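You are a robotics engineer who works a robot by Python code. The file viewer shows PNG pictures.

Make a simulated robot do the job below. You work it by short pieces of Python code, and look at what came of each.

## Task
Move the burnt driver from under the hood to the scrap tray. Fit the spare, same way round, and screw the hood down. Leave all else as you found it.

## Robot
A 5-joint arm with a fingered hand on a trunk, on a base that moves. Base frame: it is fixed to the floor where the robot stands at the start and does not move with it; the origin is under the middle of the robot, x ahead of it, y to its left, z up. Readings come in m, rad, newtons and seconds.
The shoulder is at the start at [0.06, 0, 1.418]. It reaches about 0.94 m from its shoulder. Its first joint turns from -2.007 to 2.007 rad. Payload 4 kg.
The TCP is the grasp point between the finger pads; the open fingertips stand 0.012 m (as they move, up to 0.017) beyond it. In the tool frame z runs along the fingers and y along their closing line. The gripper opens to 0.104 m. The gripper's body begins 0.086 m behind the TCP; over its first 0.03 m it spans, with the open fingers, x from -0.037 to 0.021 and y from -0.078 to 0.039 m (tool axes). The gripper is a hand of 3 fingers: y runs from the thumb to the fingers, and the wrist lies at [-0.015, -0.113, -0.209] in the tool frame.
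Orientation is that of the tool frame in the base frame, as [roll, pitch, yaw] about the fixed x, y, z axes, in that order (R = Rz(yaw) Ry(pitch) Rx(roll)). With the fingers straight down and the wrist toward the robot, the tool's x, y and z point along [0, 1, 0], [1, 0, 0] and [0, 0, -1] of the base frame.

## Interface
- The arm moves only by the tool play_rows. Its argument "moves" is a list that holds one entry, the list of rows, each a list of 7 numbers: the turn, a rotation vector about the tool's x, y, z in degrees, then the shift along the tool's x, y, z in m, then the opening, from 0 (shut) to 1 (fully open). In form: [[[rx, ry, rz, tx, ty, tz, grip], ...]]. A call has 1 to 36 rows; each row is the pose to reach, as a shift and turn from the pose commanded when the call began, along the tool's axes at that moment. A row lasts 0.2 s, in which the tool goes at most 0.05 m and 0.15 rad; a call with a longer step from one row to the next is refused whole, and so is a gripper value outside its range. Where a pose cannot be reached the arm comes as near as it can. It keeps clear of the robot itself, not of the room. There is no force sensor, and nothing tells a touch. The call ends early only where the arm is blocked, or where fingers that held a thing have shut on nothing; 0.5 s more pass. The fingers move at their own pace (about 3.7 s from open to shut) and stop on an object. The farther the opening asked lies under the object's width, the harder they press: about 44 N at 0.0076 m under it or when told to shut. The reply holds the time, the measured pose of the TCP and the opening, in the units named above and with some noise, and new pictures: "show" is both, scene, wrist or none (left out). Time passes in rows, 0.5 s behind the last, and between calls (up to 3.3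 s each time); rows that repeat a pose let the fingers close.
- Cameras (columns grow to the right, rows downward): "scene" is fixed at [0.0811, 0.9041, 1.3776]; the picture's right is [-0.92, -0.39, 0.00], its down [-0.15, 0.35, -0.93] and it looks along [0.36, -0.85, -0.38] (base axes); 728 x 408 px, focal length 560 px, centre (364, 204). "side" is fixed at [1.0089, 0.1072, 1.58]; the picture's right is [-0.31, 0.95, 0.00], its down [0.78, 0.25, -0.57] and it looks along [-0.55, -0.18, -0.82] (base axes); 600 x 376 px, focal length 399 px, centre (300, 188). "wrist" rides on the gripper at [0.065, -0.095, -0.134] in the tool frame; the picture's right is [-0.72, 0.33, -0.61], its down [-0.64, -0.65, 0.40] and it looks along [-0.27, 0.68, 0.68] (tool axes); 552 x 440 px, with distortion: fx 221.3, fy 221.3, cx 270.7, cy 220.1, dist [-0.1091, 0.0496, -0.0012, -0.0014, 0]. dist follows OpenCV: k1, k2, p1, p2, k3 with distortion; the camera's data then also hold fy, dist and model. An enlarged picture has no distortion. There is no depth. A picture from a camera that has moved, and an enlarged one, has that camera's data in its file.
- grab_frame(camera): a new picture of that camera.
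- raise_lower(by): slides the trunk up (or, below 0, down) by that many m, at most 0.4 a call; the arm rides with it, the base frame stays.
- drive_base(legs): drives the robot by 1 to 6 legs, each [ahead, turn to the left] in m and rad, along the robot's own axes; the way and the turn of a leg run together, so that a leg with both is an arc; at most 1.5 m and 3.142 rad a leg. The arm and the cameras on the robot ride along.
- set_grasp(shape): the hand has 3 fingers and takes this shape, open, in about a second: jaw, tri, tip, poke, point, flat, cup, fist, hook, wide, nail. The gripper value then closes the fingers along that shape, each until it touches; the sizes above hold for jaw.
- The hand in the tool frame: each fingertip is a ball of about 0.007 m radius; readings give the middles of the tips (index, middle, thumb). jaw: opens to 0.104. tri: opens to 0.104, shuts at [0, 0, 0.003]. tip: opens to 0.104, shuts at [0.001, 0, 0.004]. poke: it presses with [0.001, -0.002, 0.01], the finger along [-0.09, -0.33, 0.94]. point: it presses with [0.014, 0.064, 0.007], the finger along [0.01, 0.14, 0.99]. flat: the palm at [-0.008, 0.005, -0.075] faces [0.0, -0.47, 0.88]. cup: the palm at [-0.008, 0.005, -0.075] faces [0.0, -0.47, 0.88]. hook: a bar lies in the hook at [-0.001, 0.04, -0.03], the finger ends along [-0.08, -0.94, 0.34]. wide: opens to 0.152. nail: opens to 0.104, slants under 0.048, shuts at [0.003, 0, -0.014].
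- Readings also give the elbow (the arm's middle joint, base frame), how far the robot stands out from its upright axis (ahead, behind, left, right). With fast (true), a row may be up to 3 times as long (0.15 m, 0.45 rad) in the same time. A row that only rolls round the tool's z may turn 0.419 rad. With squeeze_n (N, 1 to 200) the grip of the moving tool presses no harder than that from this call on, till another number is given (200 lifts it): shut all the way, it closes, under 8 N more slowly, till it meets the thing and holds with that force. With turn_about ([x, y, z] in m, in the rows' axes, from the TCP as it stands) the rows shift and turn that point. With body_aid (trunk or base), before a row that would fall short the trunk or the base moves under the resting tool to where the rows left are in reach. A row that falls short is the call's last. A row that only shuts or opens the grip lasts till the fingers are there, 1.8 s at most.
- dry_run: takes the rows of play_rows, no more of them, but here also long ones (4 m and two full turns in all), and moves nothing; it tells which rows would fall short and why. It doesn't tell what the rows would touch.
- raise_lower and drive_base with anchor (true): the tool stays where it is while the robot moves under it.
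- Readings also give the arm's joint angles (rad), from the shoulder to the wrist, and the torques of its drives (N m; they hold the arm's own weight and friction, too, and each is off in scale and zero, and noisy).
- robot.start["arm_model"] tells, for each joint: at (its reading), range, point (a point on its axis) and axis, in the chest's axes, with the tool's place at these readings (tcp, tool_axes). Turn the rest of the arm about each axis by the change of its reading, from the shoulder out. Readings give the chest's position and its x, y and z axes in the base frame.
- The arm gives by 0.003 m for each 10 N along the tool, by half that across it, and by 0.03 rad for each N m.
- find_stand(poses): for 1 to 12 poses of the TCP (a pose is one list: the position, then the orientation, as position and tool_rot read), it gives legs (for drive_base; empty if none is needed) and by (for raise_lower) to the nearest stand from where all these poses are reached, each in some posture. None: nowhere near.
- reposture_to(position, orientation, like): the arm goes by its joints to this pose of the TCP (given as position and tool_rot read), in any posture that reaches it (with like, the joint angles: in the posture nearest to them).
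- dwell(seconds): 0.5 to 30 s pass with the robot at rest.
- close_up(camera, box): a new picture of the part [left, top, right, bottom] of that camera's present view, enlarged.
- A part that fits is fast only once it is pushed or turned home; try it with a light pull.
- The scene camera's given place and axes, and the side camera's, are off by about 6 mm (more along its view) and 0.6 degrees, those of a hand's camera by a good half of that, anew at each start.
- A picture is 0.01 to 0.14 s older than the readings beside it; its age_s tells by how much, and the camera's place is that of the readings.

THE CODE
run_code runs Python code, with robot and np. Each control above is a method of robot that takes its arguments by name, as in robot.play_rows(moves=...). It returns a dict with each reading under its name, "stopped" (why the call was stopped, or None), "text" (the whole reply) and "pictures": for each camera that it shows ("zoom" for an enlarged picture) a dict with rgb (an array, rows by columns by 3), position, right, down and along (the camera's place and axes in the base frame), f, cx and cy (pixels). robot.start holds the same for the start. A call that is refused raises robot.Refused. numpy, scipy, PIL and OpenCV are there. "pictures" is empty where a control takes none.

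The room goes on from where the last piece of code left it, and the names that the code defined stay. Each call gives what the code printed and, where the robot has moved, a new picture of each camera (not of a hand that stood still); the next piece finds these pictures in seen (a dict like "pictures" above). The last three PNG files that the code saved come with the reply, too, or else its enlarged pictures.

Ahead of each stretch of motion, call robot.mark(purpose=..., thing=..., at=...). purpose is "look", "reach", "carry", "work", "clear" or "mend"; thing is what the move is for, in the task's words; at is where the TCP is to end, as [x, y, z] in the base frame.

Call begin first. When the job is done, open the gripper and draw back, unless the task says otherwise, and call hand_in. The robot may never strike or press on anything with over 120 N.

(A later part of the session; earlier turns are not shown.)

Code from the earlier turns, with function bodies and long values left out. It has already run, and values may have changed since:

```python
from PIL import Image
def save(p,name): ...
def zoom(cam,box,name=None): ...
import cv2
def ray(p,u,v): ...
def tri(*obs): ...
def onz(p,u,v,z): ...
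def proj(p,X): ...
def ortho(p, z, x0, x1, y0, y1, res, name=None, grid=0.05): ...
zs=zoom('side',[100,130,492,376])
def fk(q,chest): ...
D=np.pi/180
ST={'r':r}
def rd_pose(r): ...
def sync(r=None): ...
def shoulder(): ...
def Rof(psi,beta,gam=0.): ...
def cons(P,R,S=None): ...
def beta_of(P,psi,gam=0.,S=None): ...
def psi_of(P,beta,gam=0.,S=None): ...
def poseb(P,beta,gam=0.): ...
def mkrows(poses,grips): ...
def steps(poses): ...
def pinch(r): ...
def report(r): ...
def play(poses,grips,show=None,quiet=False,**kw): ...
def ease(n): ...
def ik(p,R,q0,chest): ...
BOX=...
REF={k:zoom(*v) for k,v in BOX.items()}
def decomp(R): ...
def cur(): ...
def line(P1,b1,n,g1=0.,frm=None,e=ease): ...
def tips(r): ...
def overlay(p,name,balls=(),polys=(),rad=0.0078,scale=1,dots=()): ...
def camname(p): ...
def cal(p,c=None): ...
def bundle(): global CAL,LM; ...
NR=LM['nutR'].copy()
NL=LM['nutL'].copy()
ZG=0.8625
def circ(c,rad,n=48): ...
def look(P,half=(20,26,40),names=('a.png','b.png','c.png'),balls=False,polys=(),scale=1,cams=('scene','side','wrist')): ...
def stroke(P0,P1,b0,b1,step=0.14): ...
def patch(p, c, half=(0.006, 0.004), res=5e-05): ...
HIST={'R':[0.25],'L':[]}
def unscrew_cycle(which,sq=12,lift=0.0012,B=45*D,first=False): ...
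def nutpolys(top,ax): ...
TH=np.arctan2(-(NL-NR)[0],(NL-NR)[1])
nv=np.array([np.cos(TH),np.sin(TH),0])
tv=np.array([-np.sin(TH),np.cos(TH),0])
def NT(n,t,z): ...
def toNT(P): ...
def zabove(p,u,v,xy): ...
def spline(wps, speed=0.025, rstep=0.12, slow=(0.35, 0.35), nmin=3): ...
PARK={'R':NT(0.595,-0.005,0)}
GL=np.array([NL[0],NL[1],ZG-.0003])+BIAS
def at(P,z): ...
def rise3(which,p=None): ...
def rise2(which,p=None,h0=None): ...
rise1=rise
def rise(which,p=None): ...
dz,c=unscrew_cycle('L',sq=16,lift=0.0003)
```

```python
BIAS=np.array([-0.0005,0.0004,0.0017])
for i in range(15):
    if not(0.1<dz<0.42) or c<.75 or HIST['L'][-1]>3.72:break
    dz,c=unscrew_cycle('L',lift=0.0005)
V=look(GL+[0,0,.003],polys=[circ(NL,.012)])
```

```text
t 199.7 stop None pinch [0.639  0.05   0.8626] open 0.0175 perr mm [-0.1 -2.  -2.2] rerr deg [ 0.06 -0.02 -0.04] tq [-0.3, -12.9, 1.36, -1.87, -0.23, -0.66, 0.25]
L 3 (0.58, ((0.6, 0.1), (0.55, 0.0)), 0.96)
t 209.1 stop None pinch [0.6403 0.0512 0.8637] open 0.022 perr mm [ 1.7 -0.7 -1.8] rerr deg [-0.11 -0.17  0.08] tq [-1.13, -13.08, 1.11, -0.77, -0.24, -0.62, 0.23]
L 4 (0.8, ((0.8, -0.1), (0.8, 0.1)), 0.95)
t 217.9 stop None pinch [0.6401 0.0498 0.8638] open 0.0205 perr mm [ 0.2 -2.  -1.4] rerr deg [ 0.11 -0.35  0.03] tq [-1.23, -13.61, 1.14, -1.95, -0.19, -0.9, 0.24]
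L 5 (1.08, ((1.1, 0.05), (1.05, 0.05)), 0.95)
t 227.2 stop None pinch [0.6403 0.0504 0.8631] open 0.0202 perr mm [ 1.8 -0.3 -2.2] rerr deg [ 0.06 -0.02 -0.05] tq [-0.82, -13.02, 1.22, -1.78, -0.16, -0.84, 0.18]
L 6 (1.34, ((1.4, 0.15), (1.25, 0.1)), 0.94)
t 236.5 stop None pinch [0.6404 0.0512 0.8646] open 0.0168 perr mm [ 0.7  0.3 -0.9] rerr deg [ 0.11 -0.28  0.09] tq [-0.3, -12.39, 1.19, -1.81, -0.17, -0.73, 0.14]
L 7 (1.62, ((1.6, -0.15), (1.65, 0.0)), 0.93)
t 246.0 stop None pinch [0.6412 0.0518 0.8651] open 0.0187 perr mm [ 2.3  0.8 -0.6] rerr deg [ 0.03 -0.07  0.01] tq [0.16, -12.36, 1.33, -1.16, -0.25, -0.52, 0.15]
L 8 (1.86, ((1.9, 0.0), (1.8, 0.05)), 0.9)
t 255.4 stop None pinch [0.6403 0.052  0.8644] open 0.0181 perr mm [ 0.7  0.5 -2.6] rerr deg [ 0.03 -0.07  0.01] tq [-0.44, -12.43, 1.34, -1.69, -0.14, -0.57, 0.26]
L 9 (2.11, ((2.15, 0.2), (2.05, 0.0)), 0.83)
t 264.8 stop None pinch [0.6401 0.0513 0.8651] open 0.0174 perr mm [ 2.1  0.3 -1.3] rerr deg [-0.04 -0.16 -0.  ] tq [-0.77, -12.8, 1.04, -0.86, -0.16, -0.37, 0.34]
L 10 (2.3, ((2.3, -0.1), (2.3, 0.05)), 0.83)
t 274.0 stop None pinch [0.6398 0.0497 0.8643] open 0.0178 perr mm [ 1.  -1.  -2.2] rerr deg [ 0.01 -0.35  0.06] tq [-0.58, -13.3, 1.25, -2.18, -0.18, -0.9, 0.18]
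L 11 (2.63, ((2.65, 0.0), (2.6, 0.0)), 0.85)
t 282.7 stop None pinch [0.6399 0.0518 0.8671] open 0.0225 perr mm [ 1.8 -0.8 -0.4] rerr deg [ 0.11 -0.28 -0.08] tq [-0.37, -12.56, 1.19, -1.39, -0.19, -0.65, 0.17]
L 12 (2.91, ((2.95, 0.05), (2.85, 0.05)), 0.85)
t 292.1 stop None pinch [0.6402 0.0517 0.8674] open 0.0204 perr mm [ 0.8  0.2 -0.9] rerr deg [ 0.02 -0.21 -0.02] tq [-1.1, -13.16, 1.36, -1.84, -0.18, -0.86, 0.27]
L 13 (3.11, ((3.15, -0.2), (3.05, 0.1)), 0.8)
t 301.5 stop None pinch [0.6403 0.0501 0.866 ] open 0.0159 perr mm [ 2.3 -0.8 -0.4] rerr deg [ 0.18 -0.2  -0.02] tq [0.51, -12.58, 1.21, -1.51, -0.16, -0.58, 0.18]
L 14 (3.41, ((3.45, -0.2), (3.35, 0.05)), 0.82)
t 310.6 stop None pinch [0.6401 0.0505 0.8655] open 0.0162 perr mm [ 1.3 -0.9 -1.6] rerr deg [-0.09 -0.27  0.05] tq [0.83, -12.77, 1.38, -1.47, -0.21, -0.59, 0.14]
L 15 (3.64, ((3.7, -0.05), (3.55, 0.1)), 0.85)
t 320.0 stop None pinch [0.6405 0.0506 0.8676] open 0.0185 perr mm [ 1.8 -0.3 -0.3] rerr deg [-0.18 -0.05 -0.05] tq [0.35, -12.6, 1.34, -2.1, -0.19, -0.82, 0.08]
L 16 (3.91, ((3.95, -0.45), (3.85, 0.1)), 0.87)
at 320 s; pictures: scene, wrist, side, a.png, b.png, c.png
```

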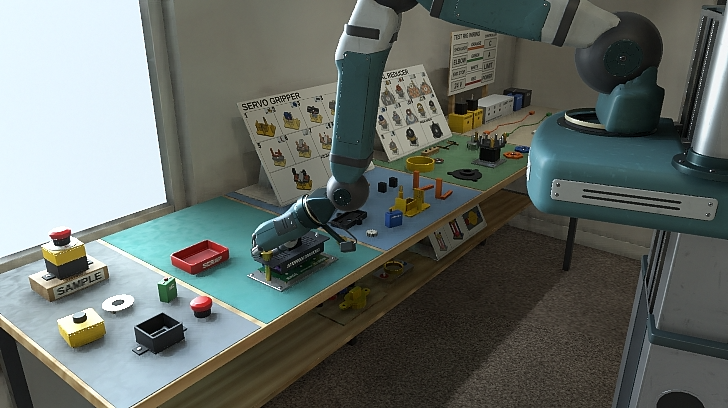

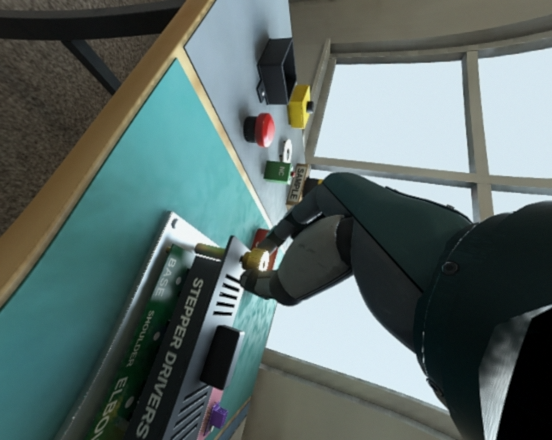

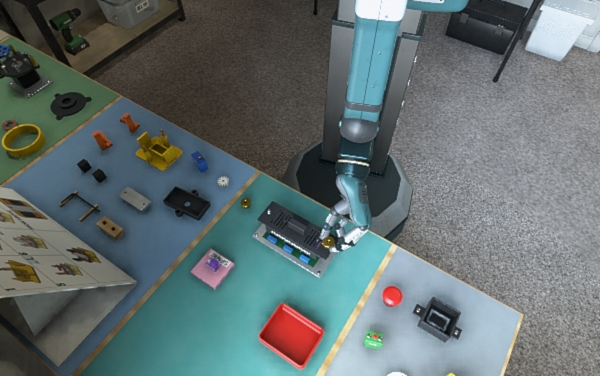

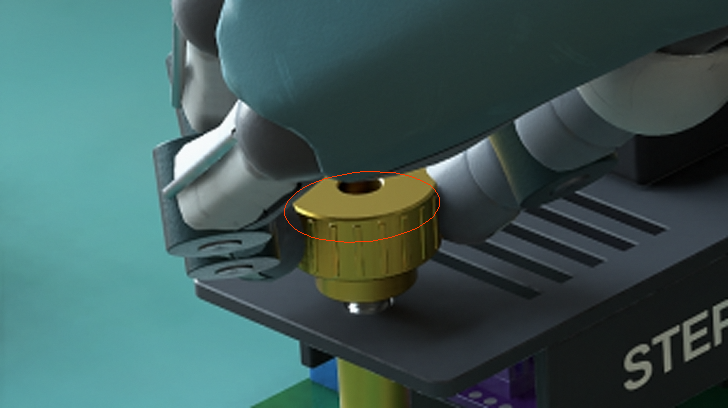

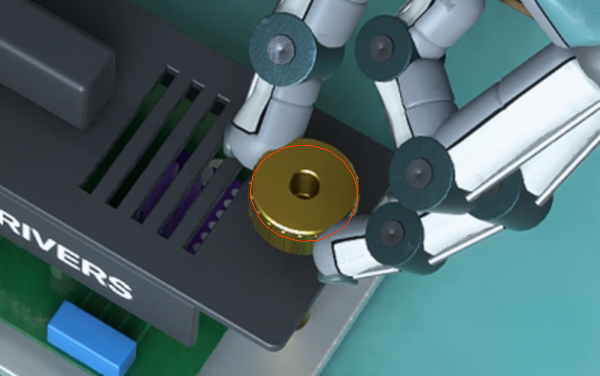

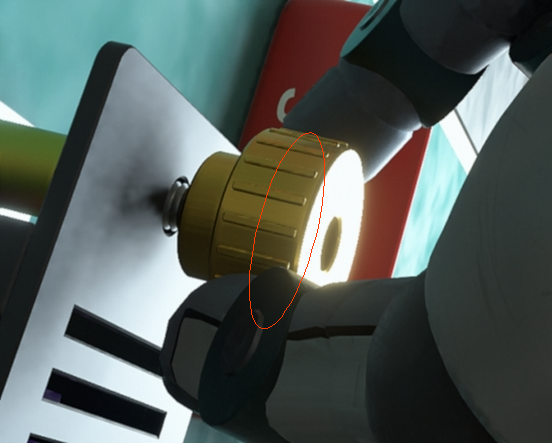

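```python
Ga=at(NL,ZG+.0039-.0003)+BIAS;P0,b0,_=cur()
back=stroke(P0,Ga,b0,45*D,0.146)
play([poseb(P0,b0)]+back,[0.032]*(len(back)-1)+[0.03,0.028],quiet=True)
r=play([poseb(Ga,45*D)]+stroke(Ga,Ga+[0,0,.001],45*D,-15*D),0.0,squeeze_n=12)
print(rise('L'))
V=look(GL+[0,0,.003],polys=nutpolys(NL+[0,0,.0041],[0,0,1]))
```

```text
t 328.4 stop None pinch [0.6384 0.0519 0.8679] open 0.0165 perr mm [ 0.6  0.9 -0.4] rerr deg [ 0.1  -0.11  0.02] tq [-1.15, -13.09, 1.03, -2.79, -0.15, -0.64, 0.2]
(4.37, ((4.65, -0.55), (3.95, -1.2)), 0.18)
at 328 s; pictures: scene, wrist, side, a.png, b.png, c.png
```

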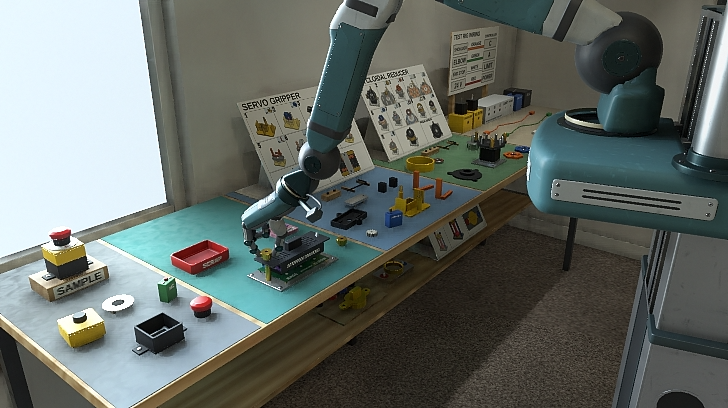

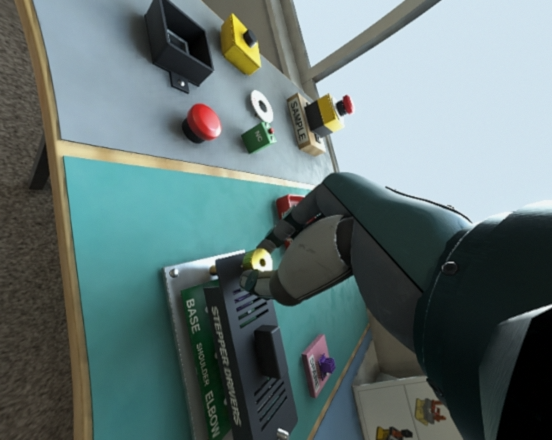

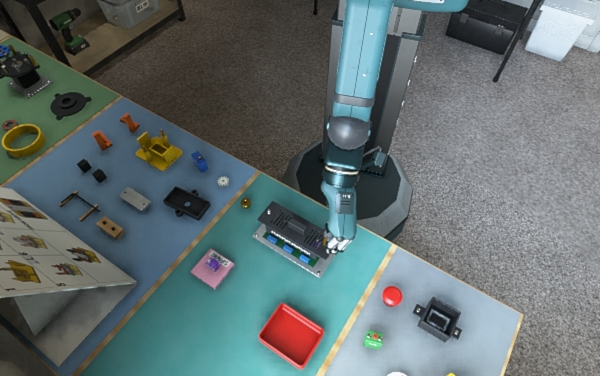

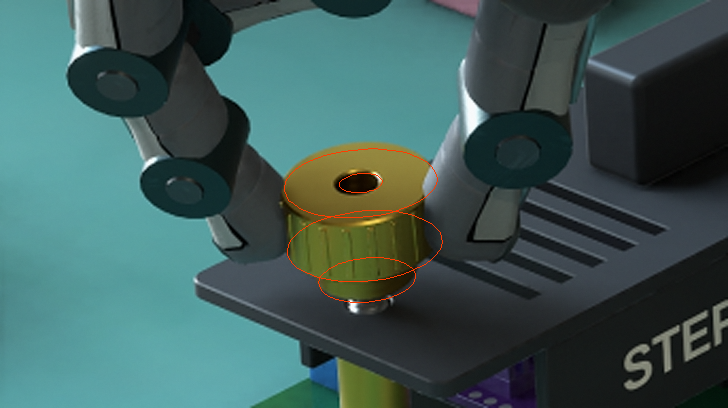

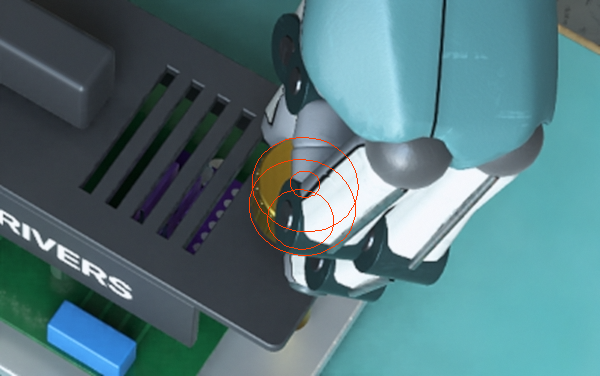

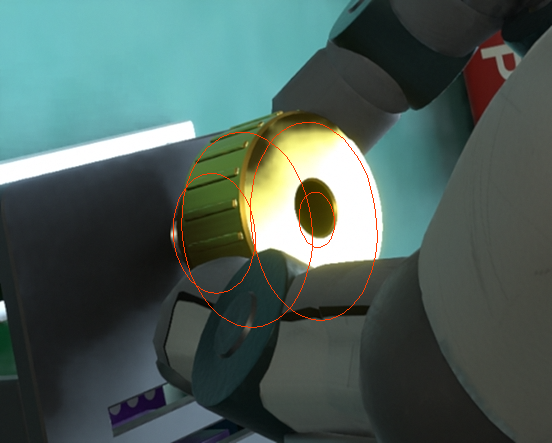

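```python
PARK['L']=NT(0.585,0.283,0);pk=PARK['L'];P0,b0,_=cur()
robot.mark(purpose='carry',thing='left thumb nut to the mat',at=list(map(float,poseb(pk+[0,0,.8135],-9*D)[0])))
pre=[poseb(P0+[0,0,z],b0) for z in (.002,.005,.009)]
sv=(ST['p'],ST['R']);ST['p'],ST['R']=pre[-1]
path=pre+spline([(P0+[0,0,.018],b0),(at(0.5*(P0+pk),.892),-12*D),(at(pk,.865),-9*D),(at(pk,.821),-9*D)],speed=.018,slow=(.5,.35))
ST['p'],ST['R']=sv
print(len(path),steps(path))
r=play(path,0.0)
V=look(pinch(r)-[0,0,.004],polys=nutpolys(pinch(r)+[0,0,.005],[0,0,1]))
```

```text
13 (np.float64(0.01937007597438185), 0.03114619200068061)
t 331.4 stop None pinch [0.6392 0.1165 0.8182] open 0.0165 perr mm [ 1.5 -0.9 -2.5] rerr deg [-0.19  0.02  0.27] tq [-0.2, -13.79, 1.38, -2.74, -0.19, -0.62, 0.26]
at 331 s; pictures: scene, wrist, side, a.png, b.png, c.png
```

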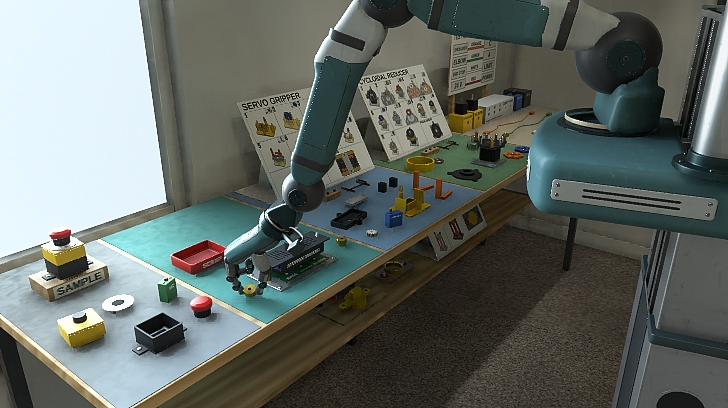

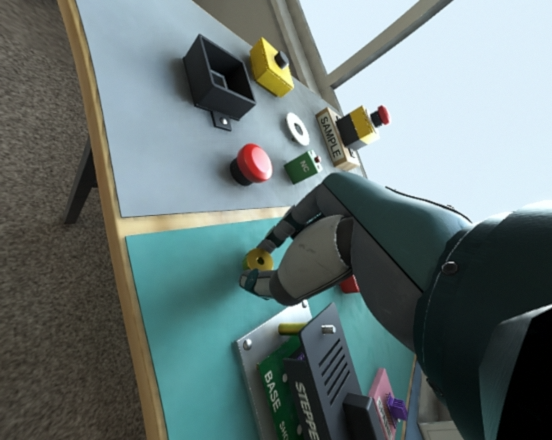

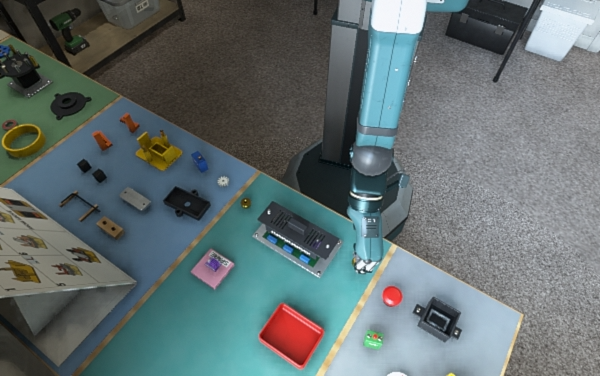

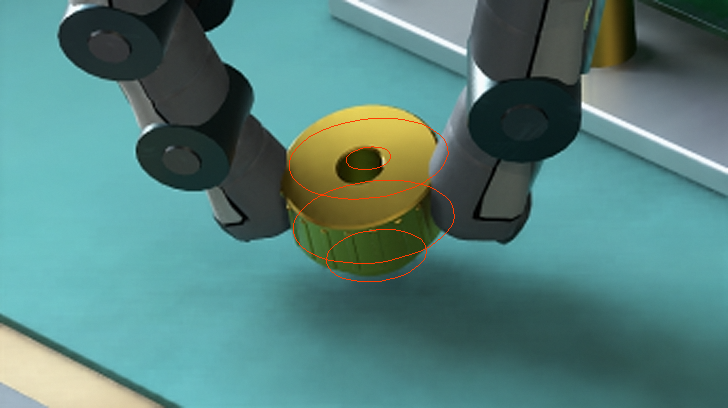

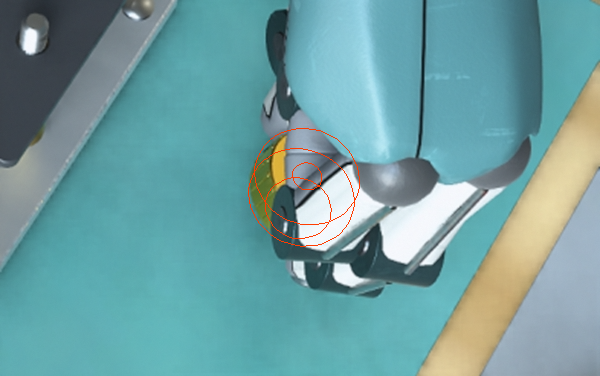

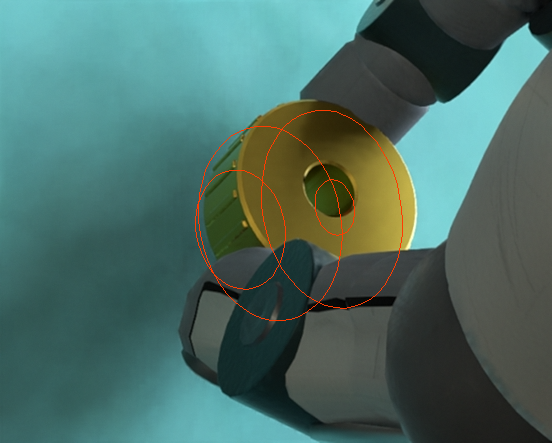

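```python
r=play(spline([(at(pk,.8195),8*D),(at(pk,.8155),11*D)],speed=.004),0.0)
V=look(pinch(r)-[0,0,.004],polys=nutpolys(at(pinch(r),.8188),[0,0,1]),cams=('scene',))
hs=cal(zoom('scene',[275,230,315,258]));hd=cal(zoom('side',[275,205,320,245]))
overlay(hs,'b.png',scale=2);overlay(hd,'c.png',scale=2)
```

```text
t 333.3 stop None pinch [0.6383 0.1175 0.8132] open 0.0165 perr mm [ 0.1  0.1 -2.4] rerr deg [ 0.04 -0.21 -0.08] tq [-0.11, -13.58, 1.12, -2.38, -0.19, -0.64, 0.21]
at 333 s; pictures: scene, wrist, side, a.png, b.png, c.png
```

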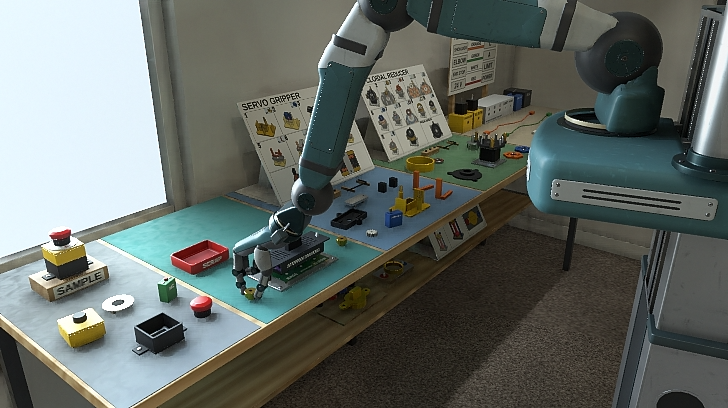

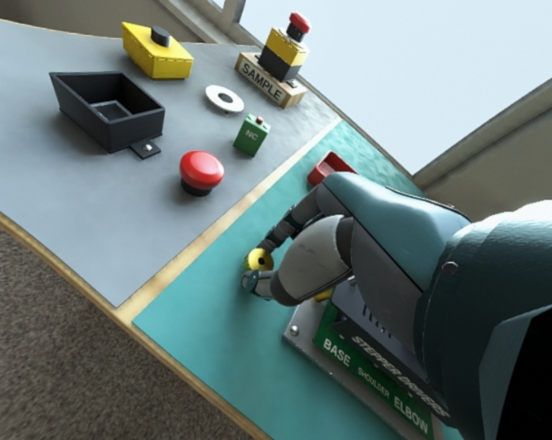

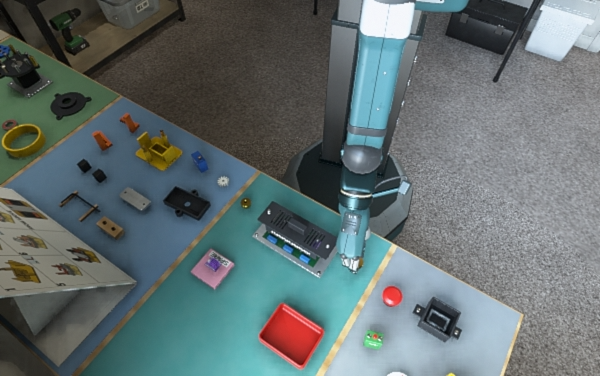

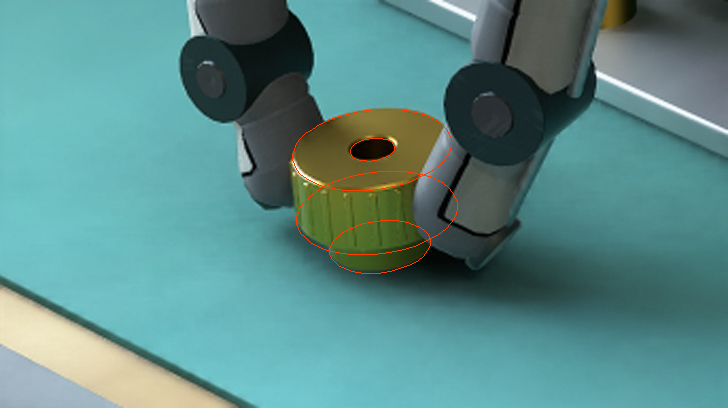

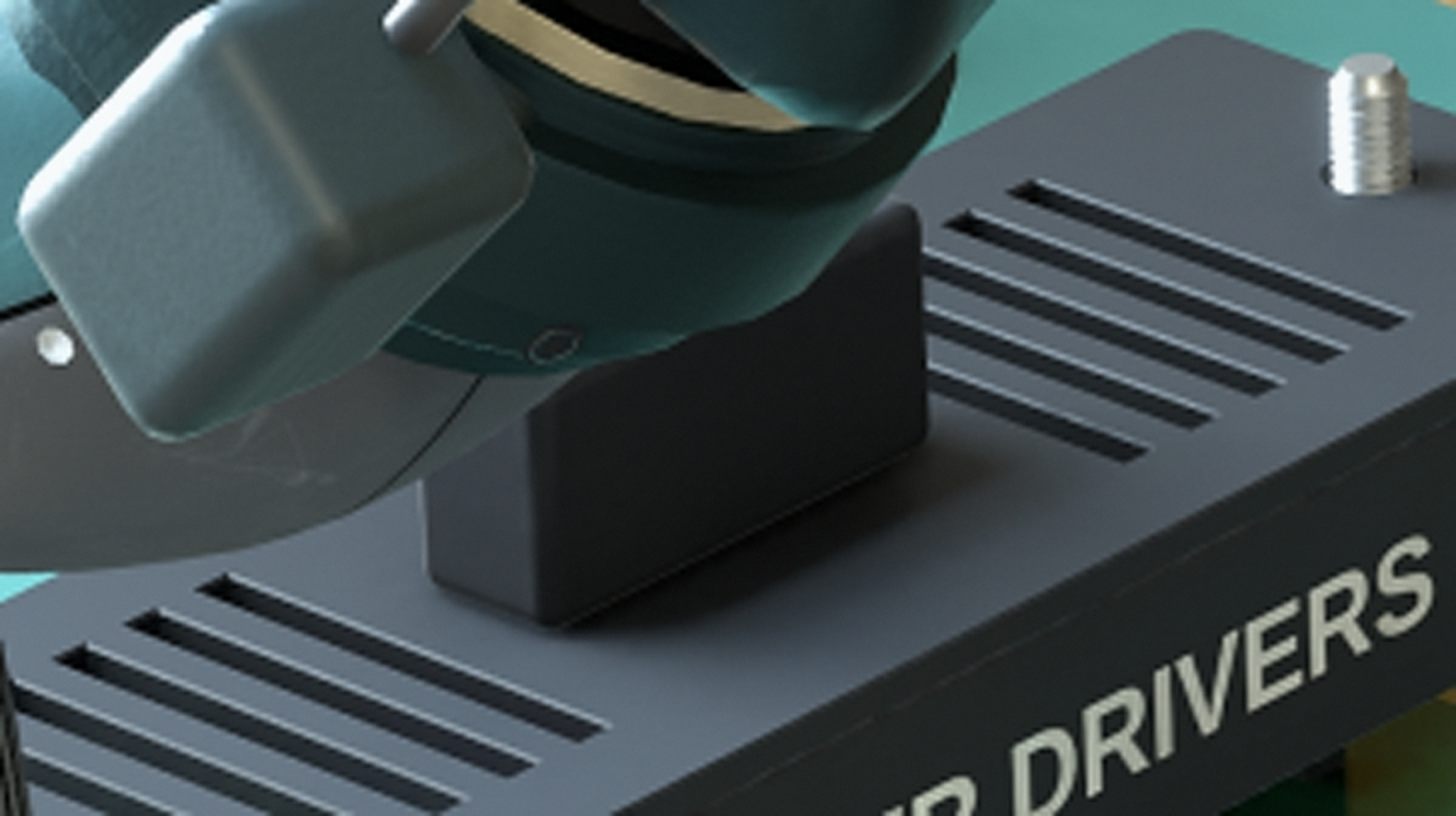

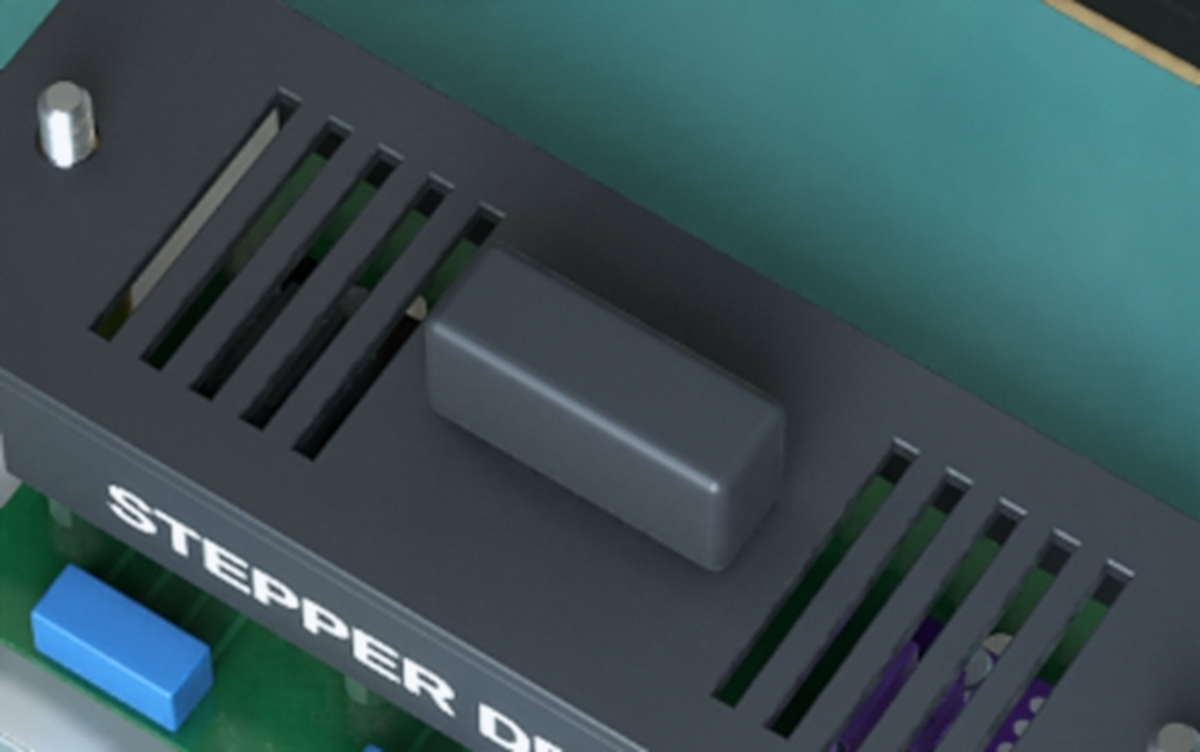

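```python
HC=at((NR+NL)/2,.851)
def boxp(c,hn,ht,z0,z1,M=None):
    M=np.stack([nv,tv,[0,0,1.]],1) if M is None else M
    q=[(-hn,-ht),(hn,-ht),(hn,ht),(-hn,ht),(-hn,-ht)]
    L=[np.array([[a,b,z] for a,b in q]) for z in (z0,z1)]+[np.array([[a,b,z0],[a,b,z1]]) for a,b in q[:4]]
    return [c+l@M.T for l in L]
def hoodpolys(c,M=None):
    M=np.stack([nv,tv,[0,0,1.]],1) if M is None else M
    return boxp(c,.029,.085,-.003,0,M)+boxp(c,.007,.02,0,.02,M)+boxp(c,.029,.065,-.024,-.003,M)+[c+circ([0,s*.074,0],.0035)@M.T for s in(1,-1)]
overlay(cal(REF['sU']),'d.png',polys=hoodpolys(HC),scale=2)
P0,b0,_=cur()
robot.mark(purpose='clear',thing='left thumb nut',at=list(map(float,at(P0,.89))))
GH=at(HC,.8625)+tv*0.002+BIAS
bH=beta_of(GH,TH);print(bH/D)
path=[poseb(P0,b0)]+spline([(at(P0,.86),b0),(at(P0+(GH-P0)*.2,.897),bH)],speed=.025)
r=play(path,[0.034]+list(np.linspace(.036,.06,len(path)-1)))
robot.mark(purpose='reach',thing='hood, by its tab',at=list(map(float,poseb(GH,bH)[0])))
r=robot.set_grasp(shape='jaw');ST['r']=r;report(r)
path=spline([(at(P0+(GH-P0)*.75,.9),bH),(at(GH,.885),bH),(GH,bH)],speed=.012)
r=play(path,list(np.linspace(.098,.028,len(path))));print(len(path),r['fingertips'])
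V=look(GH,half=(30,40,60),names=('a.png','b.png',None),balls=True,cams=('scene','side'))
```

```text
8.4589579368069
t 335.8 stop None pinch [0.6373 0.0914 0.8966] open 0.0594 perr mm [ 1.6  1.2 -0.4] rerr deg [ 0.13 -0.1  -0.12] tq [0.35, -12.58, 1.12, -3.08, -0.16, -0.45, 0.13]
t 336.7 stop None pinch [0.6379 0.0941 0.8977] open 0.1011 perr mm [ 1.7  1.1 -0.7] rerr deg [ 0.13 -0.1  -0.12] tq [-0.17, -13.5, 1.05, -2.77, -0.19, -0.58, 0.14]
t 340.0 stop None pinch [ 0.6198 -0.016   0.8643] open 0.031 perr mm [-0.5 -0.6 -0.8] rerr deg [ 0.15 -0.19 -0.16] tq [0.03, -13.14, 1.18, -1.97, -0.21, -0.51, 0.17]
14 [[0.0058, 0.0199, 0.0034], [-0.0112, 0.0221, 0.0033], [0.0007, -0.022, 0.0027]]
at 340 s; pictures: scene, wrist, side, d.png, a.png, b.png
```

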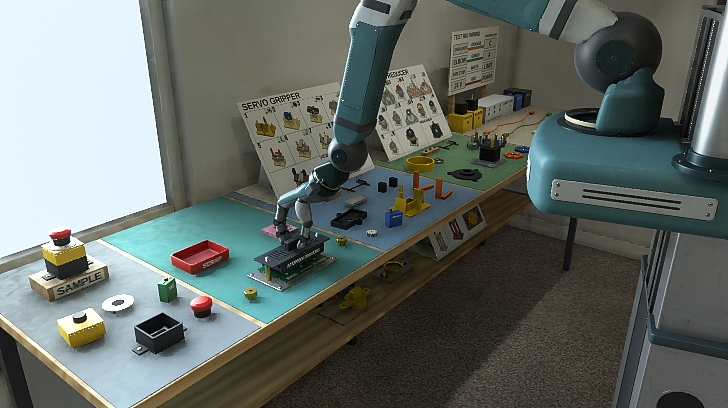

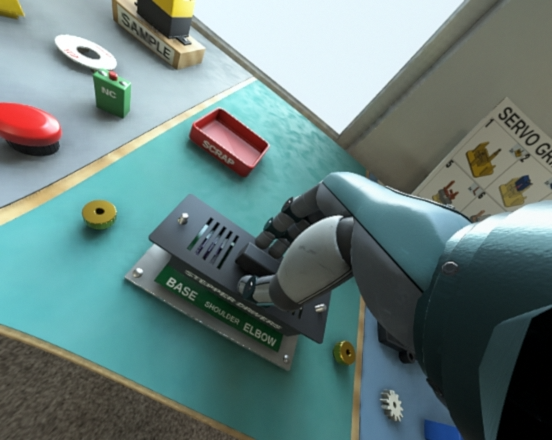

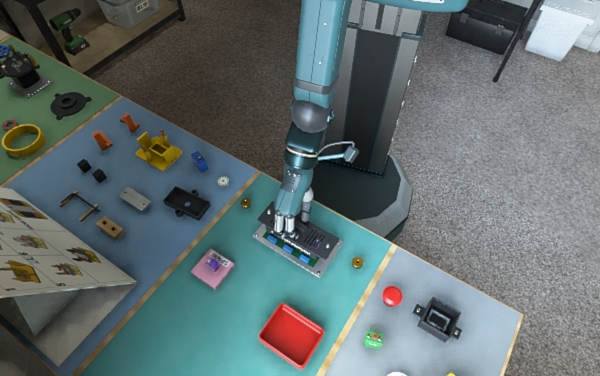

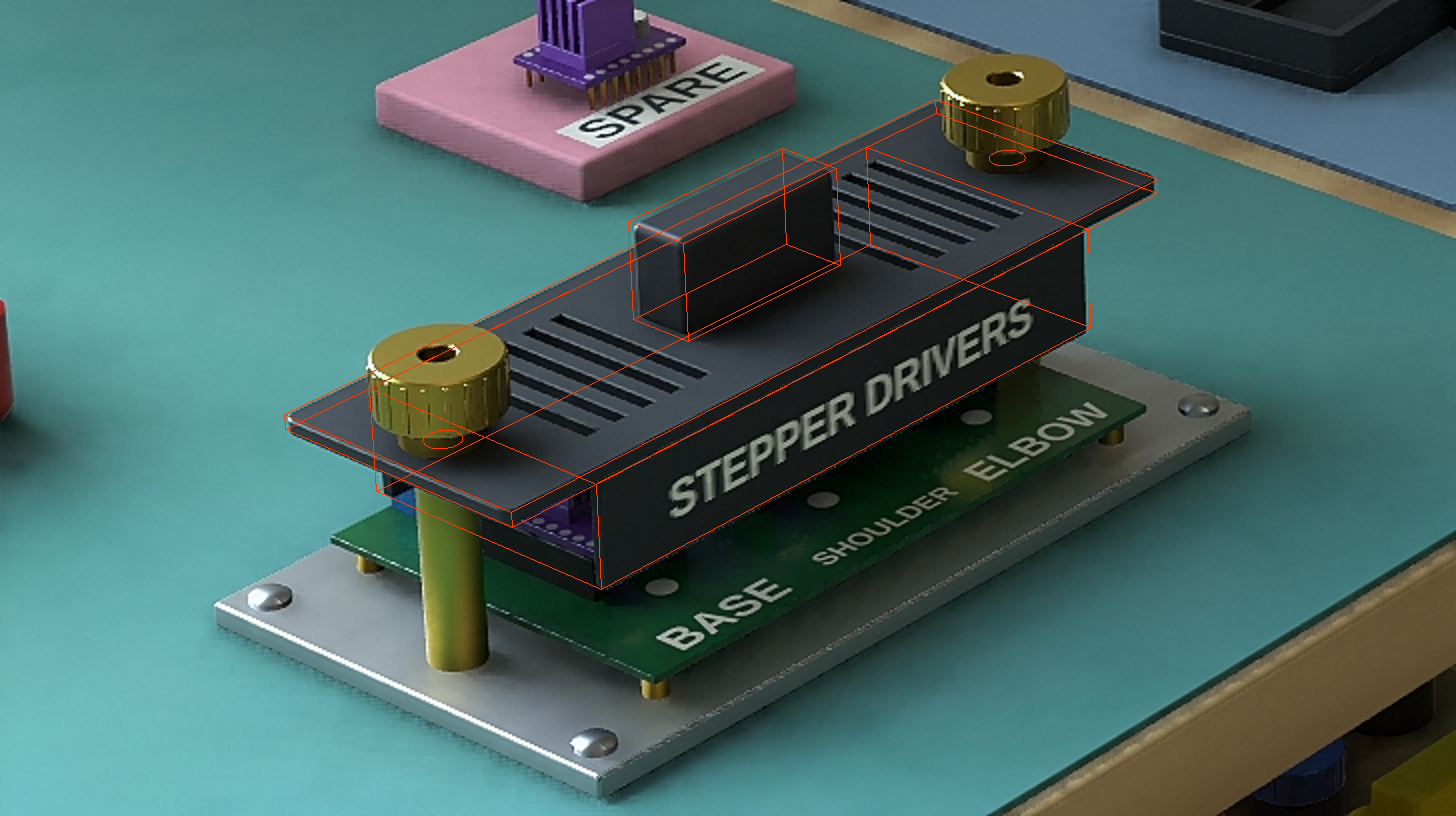

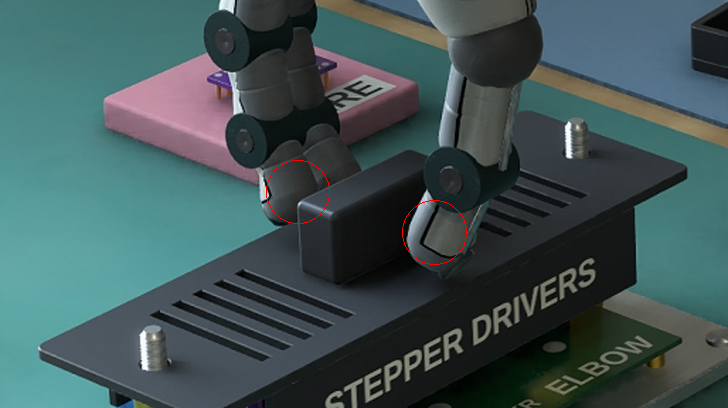

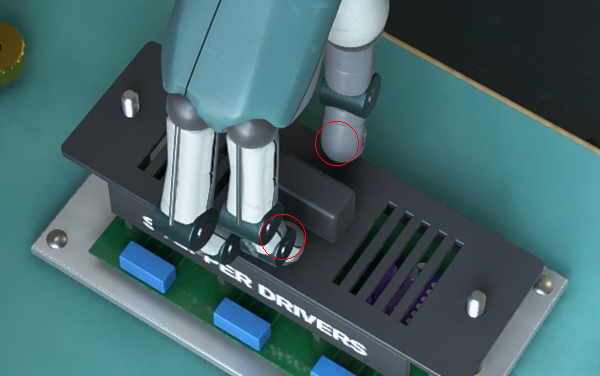

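```python
cz=cal(zs)
for nm,(x,y) in dict(trayNL=(0.786,0.086),trayNR=(0.763,-0.012),trayFR=(0.842,-0.032),trayFL=(0.872,0.067)).items():
    u,v=proj(zs,np.array([x,y,.797]));print(nm,toNT(onz(cz,u,v,.822 if 'N' in nm[4] else .802)))
print('pad',[toNT(LM[k]) for k in ('padNL','padFL','padNR')],'hood',toNT(HC))
robot.mark(purpose='reach',thing='hood, by its tab',at=list(map(float,poseb(GH,bH)[0])))
GH1=GH+[0.0005,0,-.0017]
r=play([poseb(GH1,bH)]*3,[0.024,0,0],squeeze_n=15);print(r['fingertips']);RH0=r
robot.mark(purpose='carry',thing='hood, off the studs to the mat',at=list(map(float,NT(.697,.168,.84))))
r=play([poseb(GH1+[0,0,z],bH) for z in (.002,.005,.009,.014,.021,.03,.04,.047,.05)],0.0);print(r['fingertips'])
dP=np.array(r['position'])-RH0['position']
V=look(HC+[0,0,.02],half=(55,60,100),names=('a.png','b.png','c.png'),polys=hoodpolys(HC+dP),scale=2)
```

```text
trayNL [0.7386 0.297  0.822 ]
trayNR [0.742  0.1989 0.822 ]
trayFR [0.8182 0.1958 0.802 ]
trayFL [0.8212 0.2992 0.802 ]
pad [array([0.7268, 0.0669, 0.8119]), array([0.79  , 0.0676, 0.811 ]), array([0.7271, 0.0032, 0.8108])] hood [0.6033 0.1449 0.851 ]
t 341.6 stop None pinch [ 0.6211 -0.0158  0.8631] open 0.0079 perr mm [ 0.  -0.1 -0.4] rerr deg [ 0.15 -0.19 -0.16] tq [-0.01, -12.78, 1.26, -1.68, -0.18, -0.41, 0.17]
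[[0.0062, 0.0104, 0.0029], [-0.011, 0.0123, 0.0038], [-0.0002, -0.0117, 0.0029]]
t 343.8 stop None pinch [ 0.6213 -0.0162  0.9113] open 0.0076 perr mm [ 0.   0.6 -1.7] rerr deg [ 0.26 -0.22 -0.18] tq [-0.08, -13.06, 0.83, -2.82, -0.22, -0.55, 0.22]
[[0.0042, 0.0113, 0.0036], [-0.011, 0.0123, 0.0038], [-0.0002, -0.0117, 0.0029]]
at 344 s; pictures: scene, wrist, side, a.png, b.png, c.png
```

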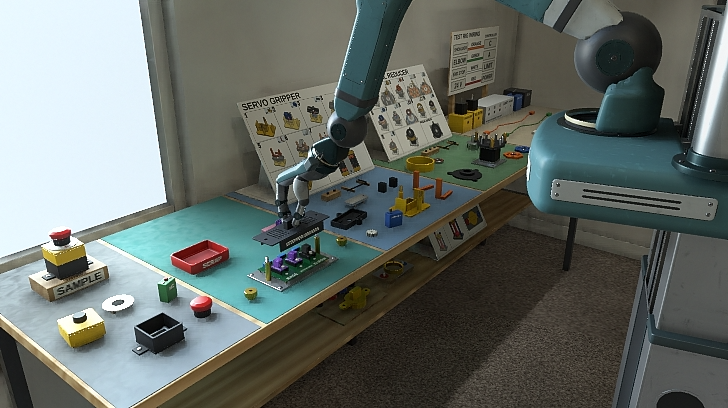

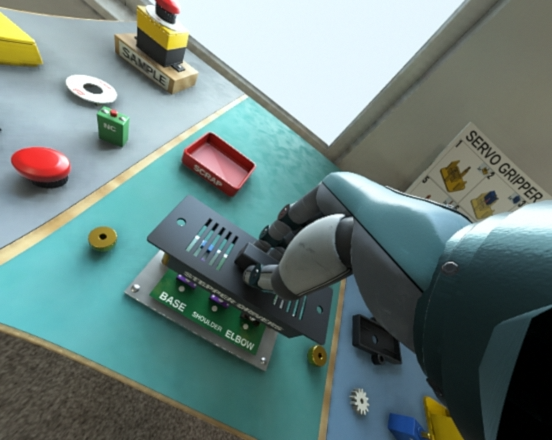

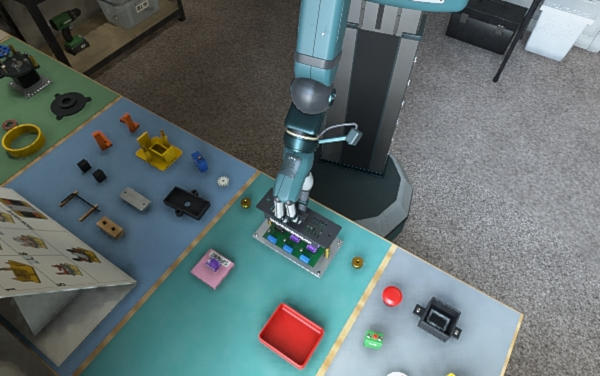

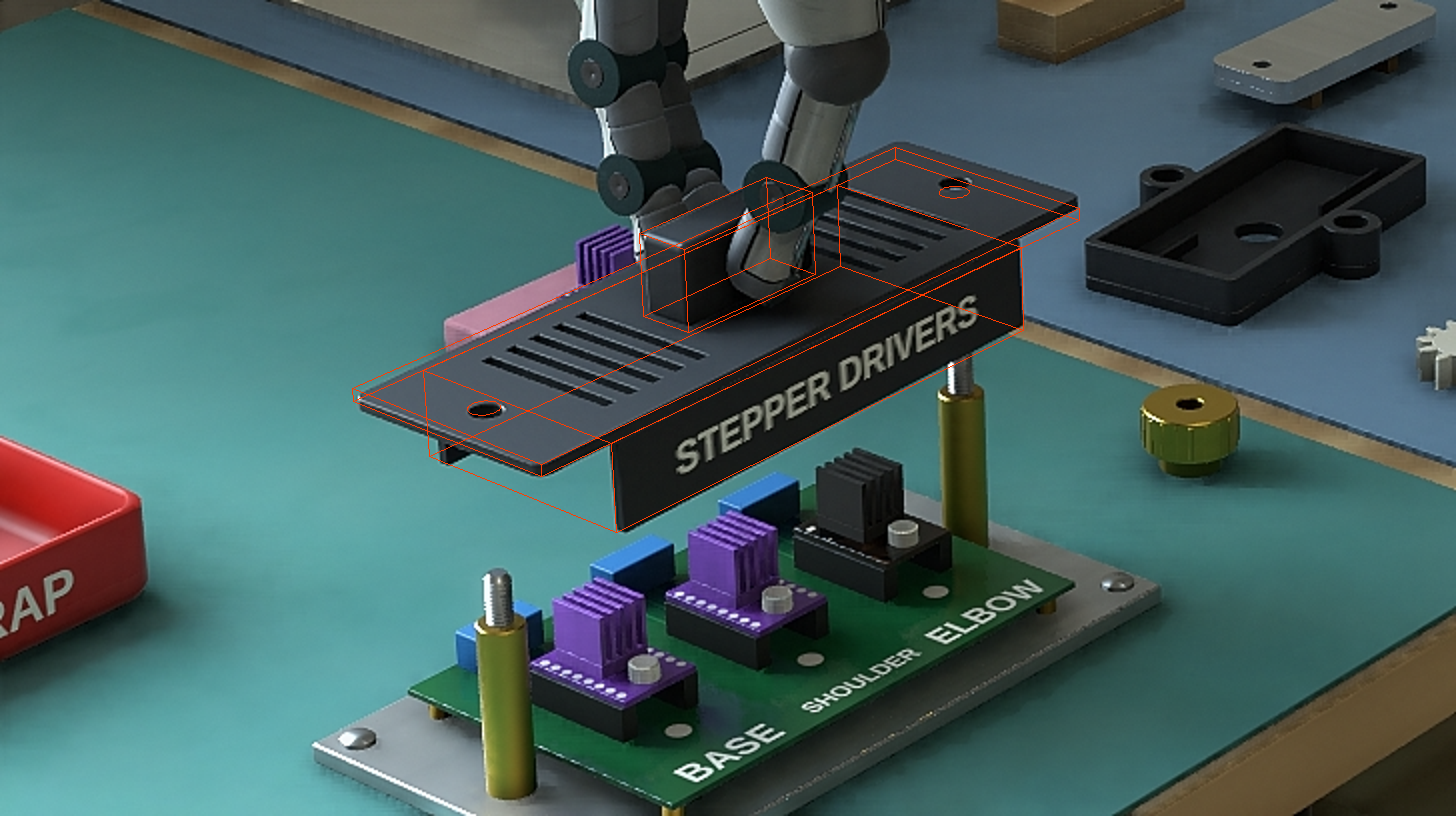

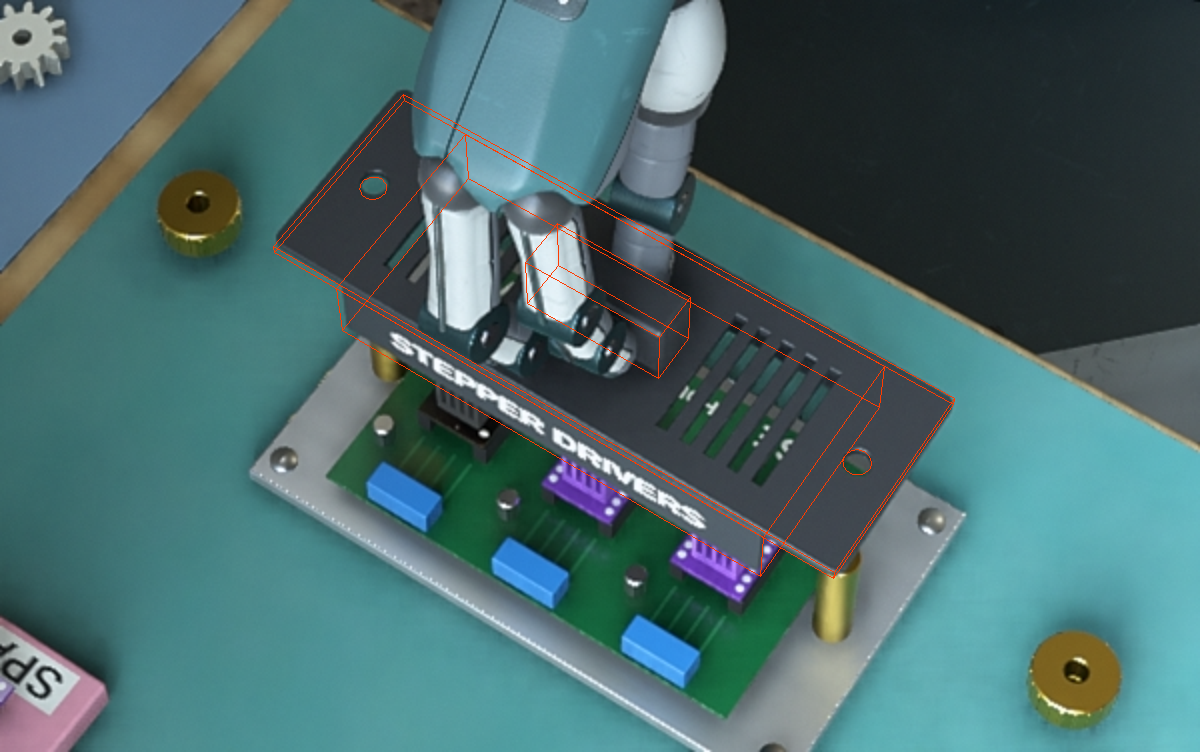

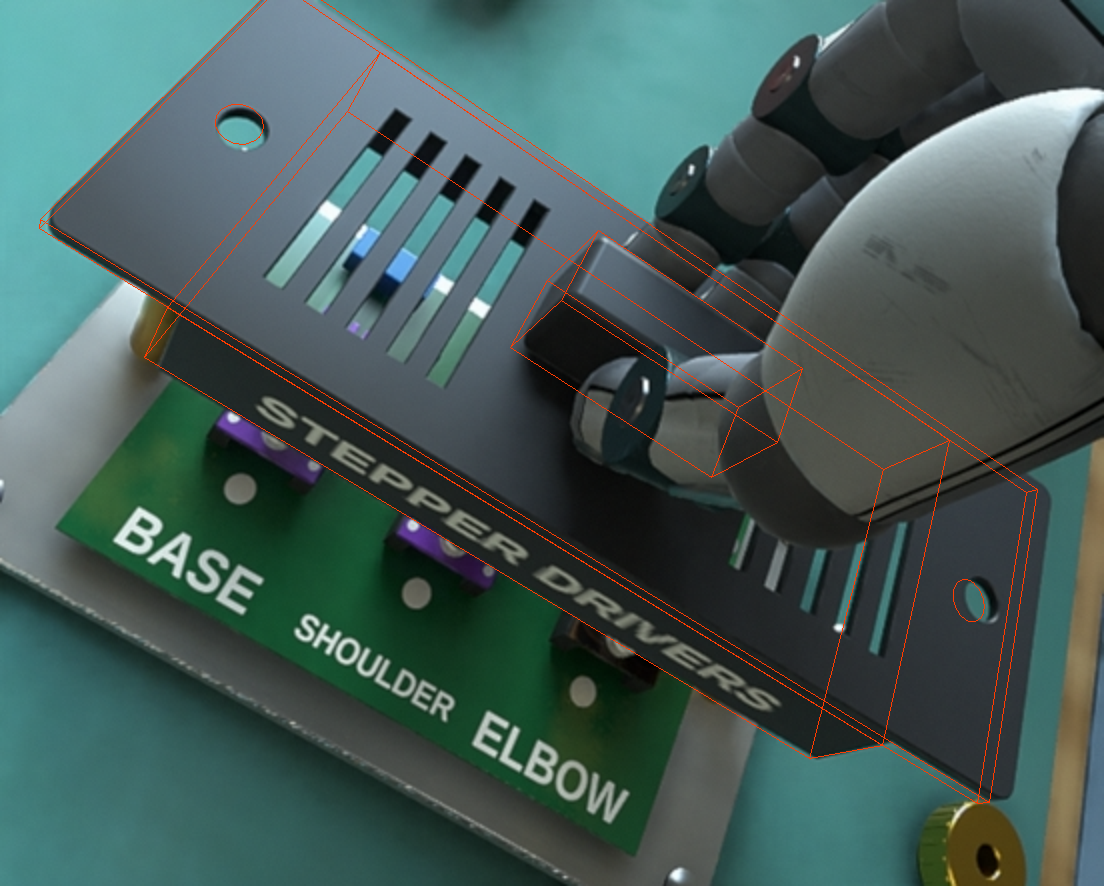

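```python
BOX['sE']=('scene',[292,238,328,266]);BOX['dE']=('side',[256,207,304,250])
REF['sE']=zoom(*BOX['sE'])
S=shoulder();rad=at(GH1-S,0);rad/=np.linalg.norm(rad)
dH=rad*((0.6945-0.6033)/(rad@nv));print(toNT(HC+dH))
GP=at(GH1+dH,.8393)
path=spline([(at(GH1+dH*.45,.915),bH),(at(GH1+dH*.93,.895),bH),(at(GP,.865),bH),(at(GP,.846),bH)],speed=.016)+[poseb(at(GP,.842),bH),poseb(GP,bH)]
print(len(path),steps(path),psi_of(GP,bH)/D)
r=play(path,0.0);RH1=r
dP=np.array(r['position'])-RH0['position'];print(dP)
V=look(HC+dP,half=(55,60,100),names=('a.png','b.png','c.png'),polys=hoodpolys(at(HC+dP,.8258)),cams=('scene','side'),scale=2)
```

```text
[0.6945 0.1668 0.851 ]
14 (np.float64(0.01616454837339143), 0.001002026203251343) -15.008687011540976
t 346.9 stop None pinch [ 0.716  -0.0176  0.8382] open 0.0083 perr mm [ 1.2  1.1 -1.8] rerr deg [-0.06 -0.08  0.22] tq [0.06, -14.84, 1.5, -3.54, -0.18, -0.53, 0.15]
[ 0.095  -0.0018 -0.0246]
at 347 s; pictures: scene, wrist, side, a.png, b.png
```

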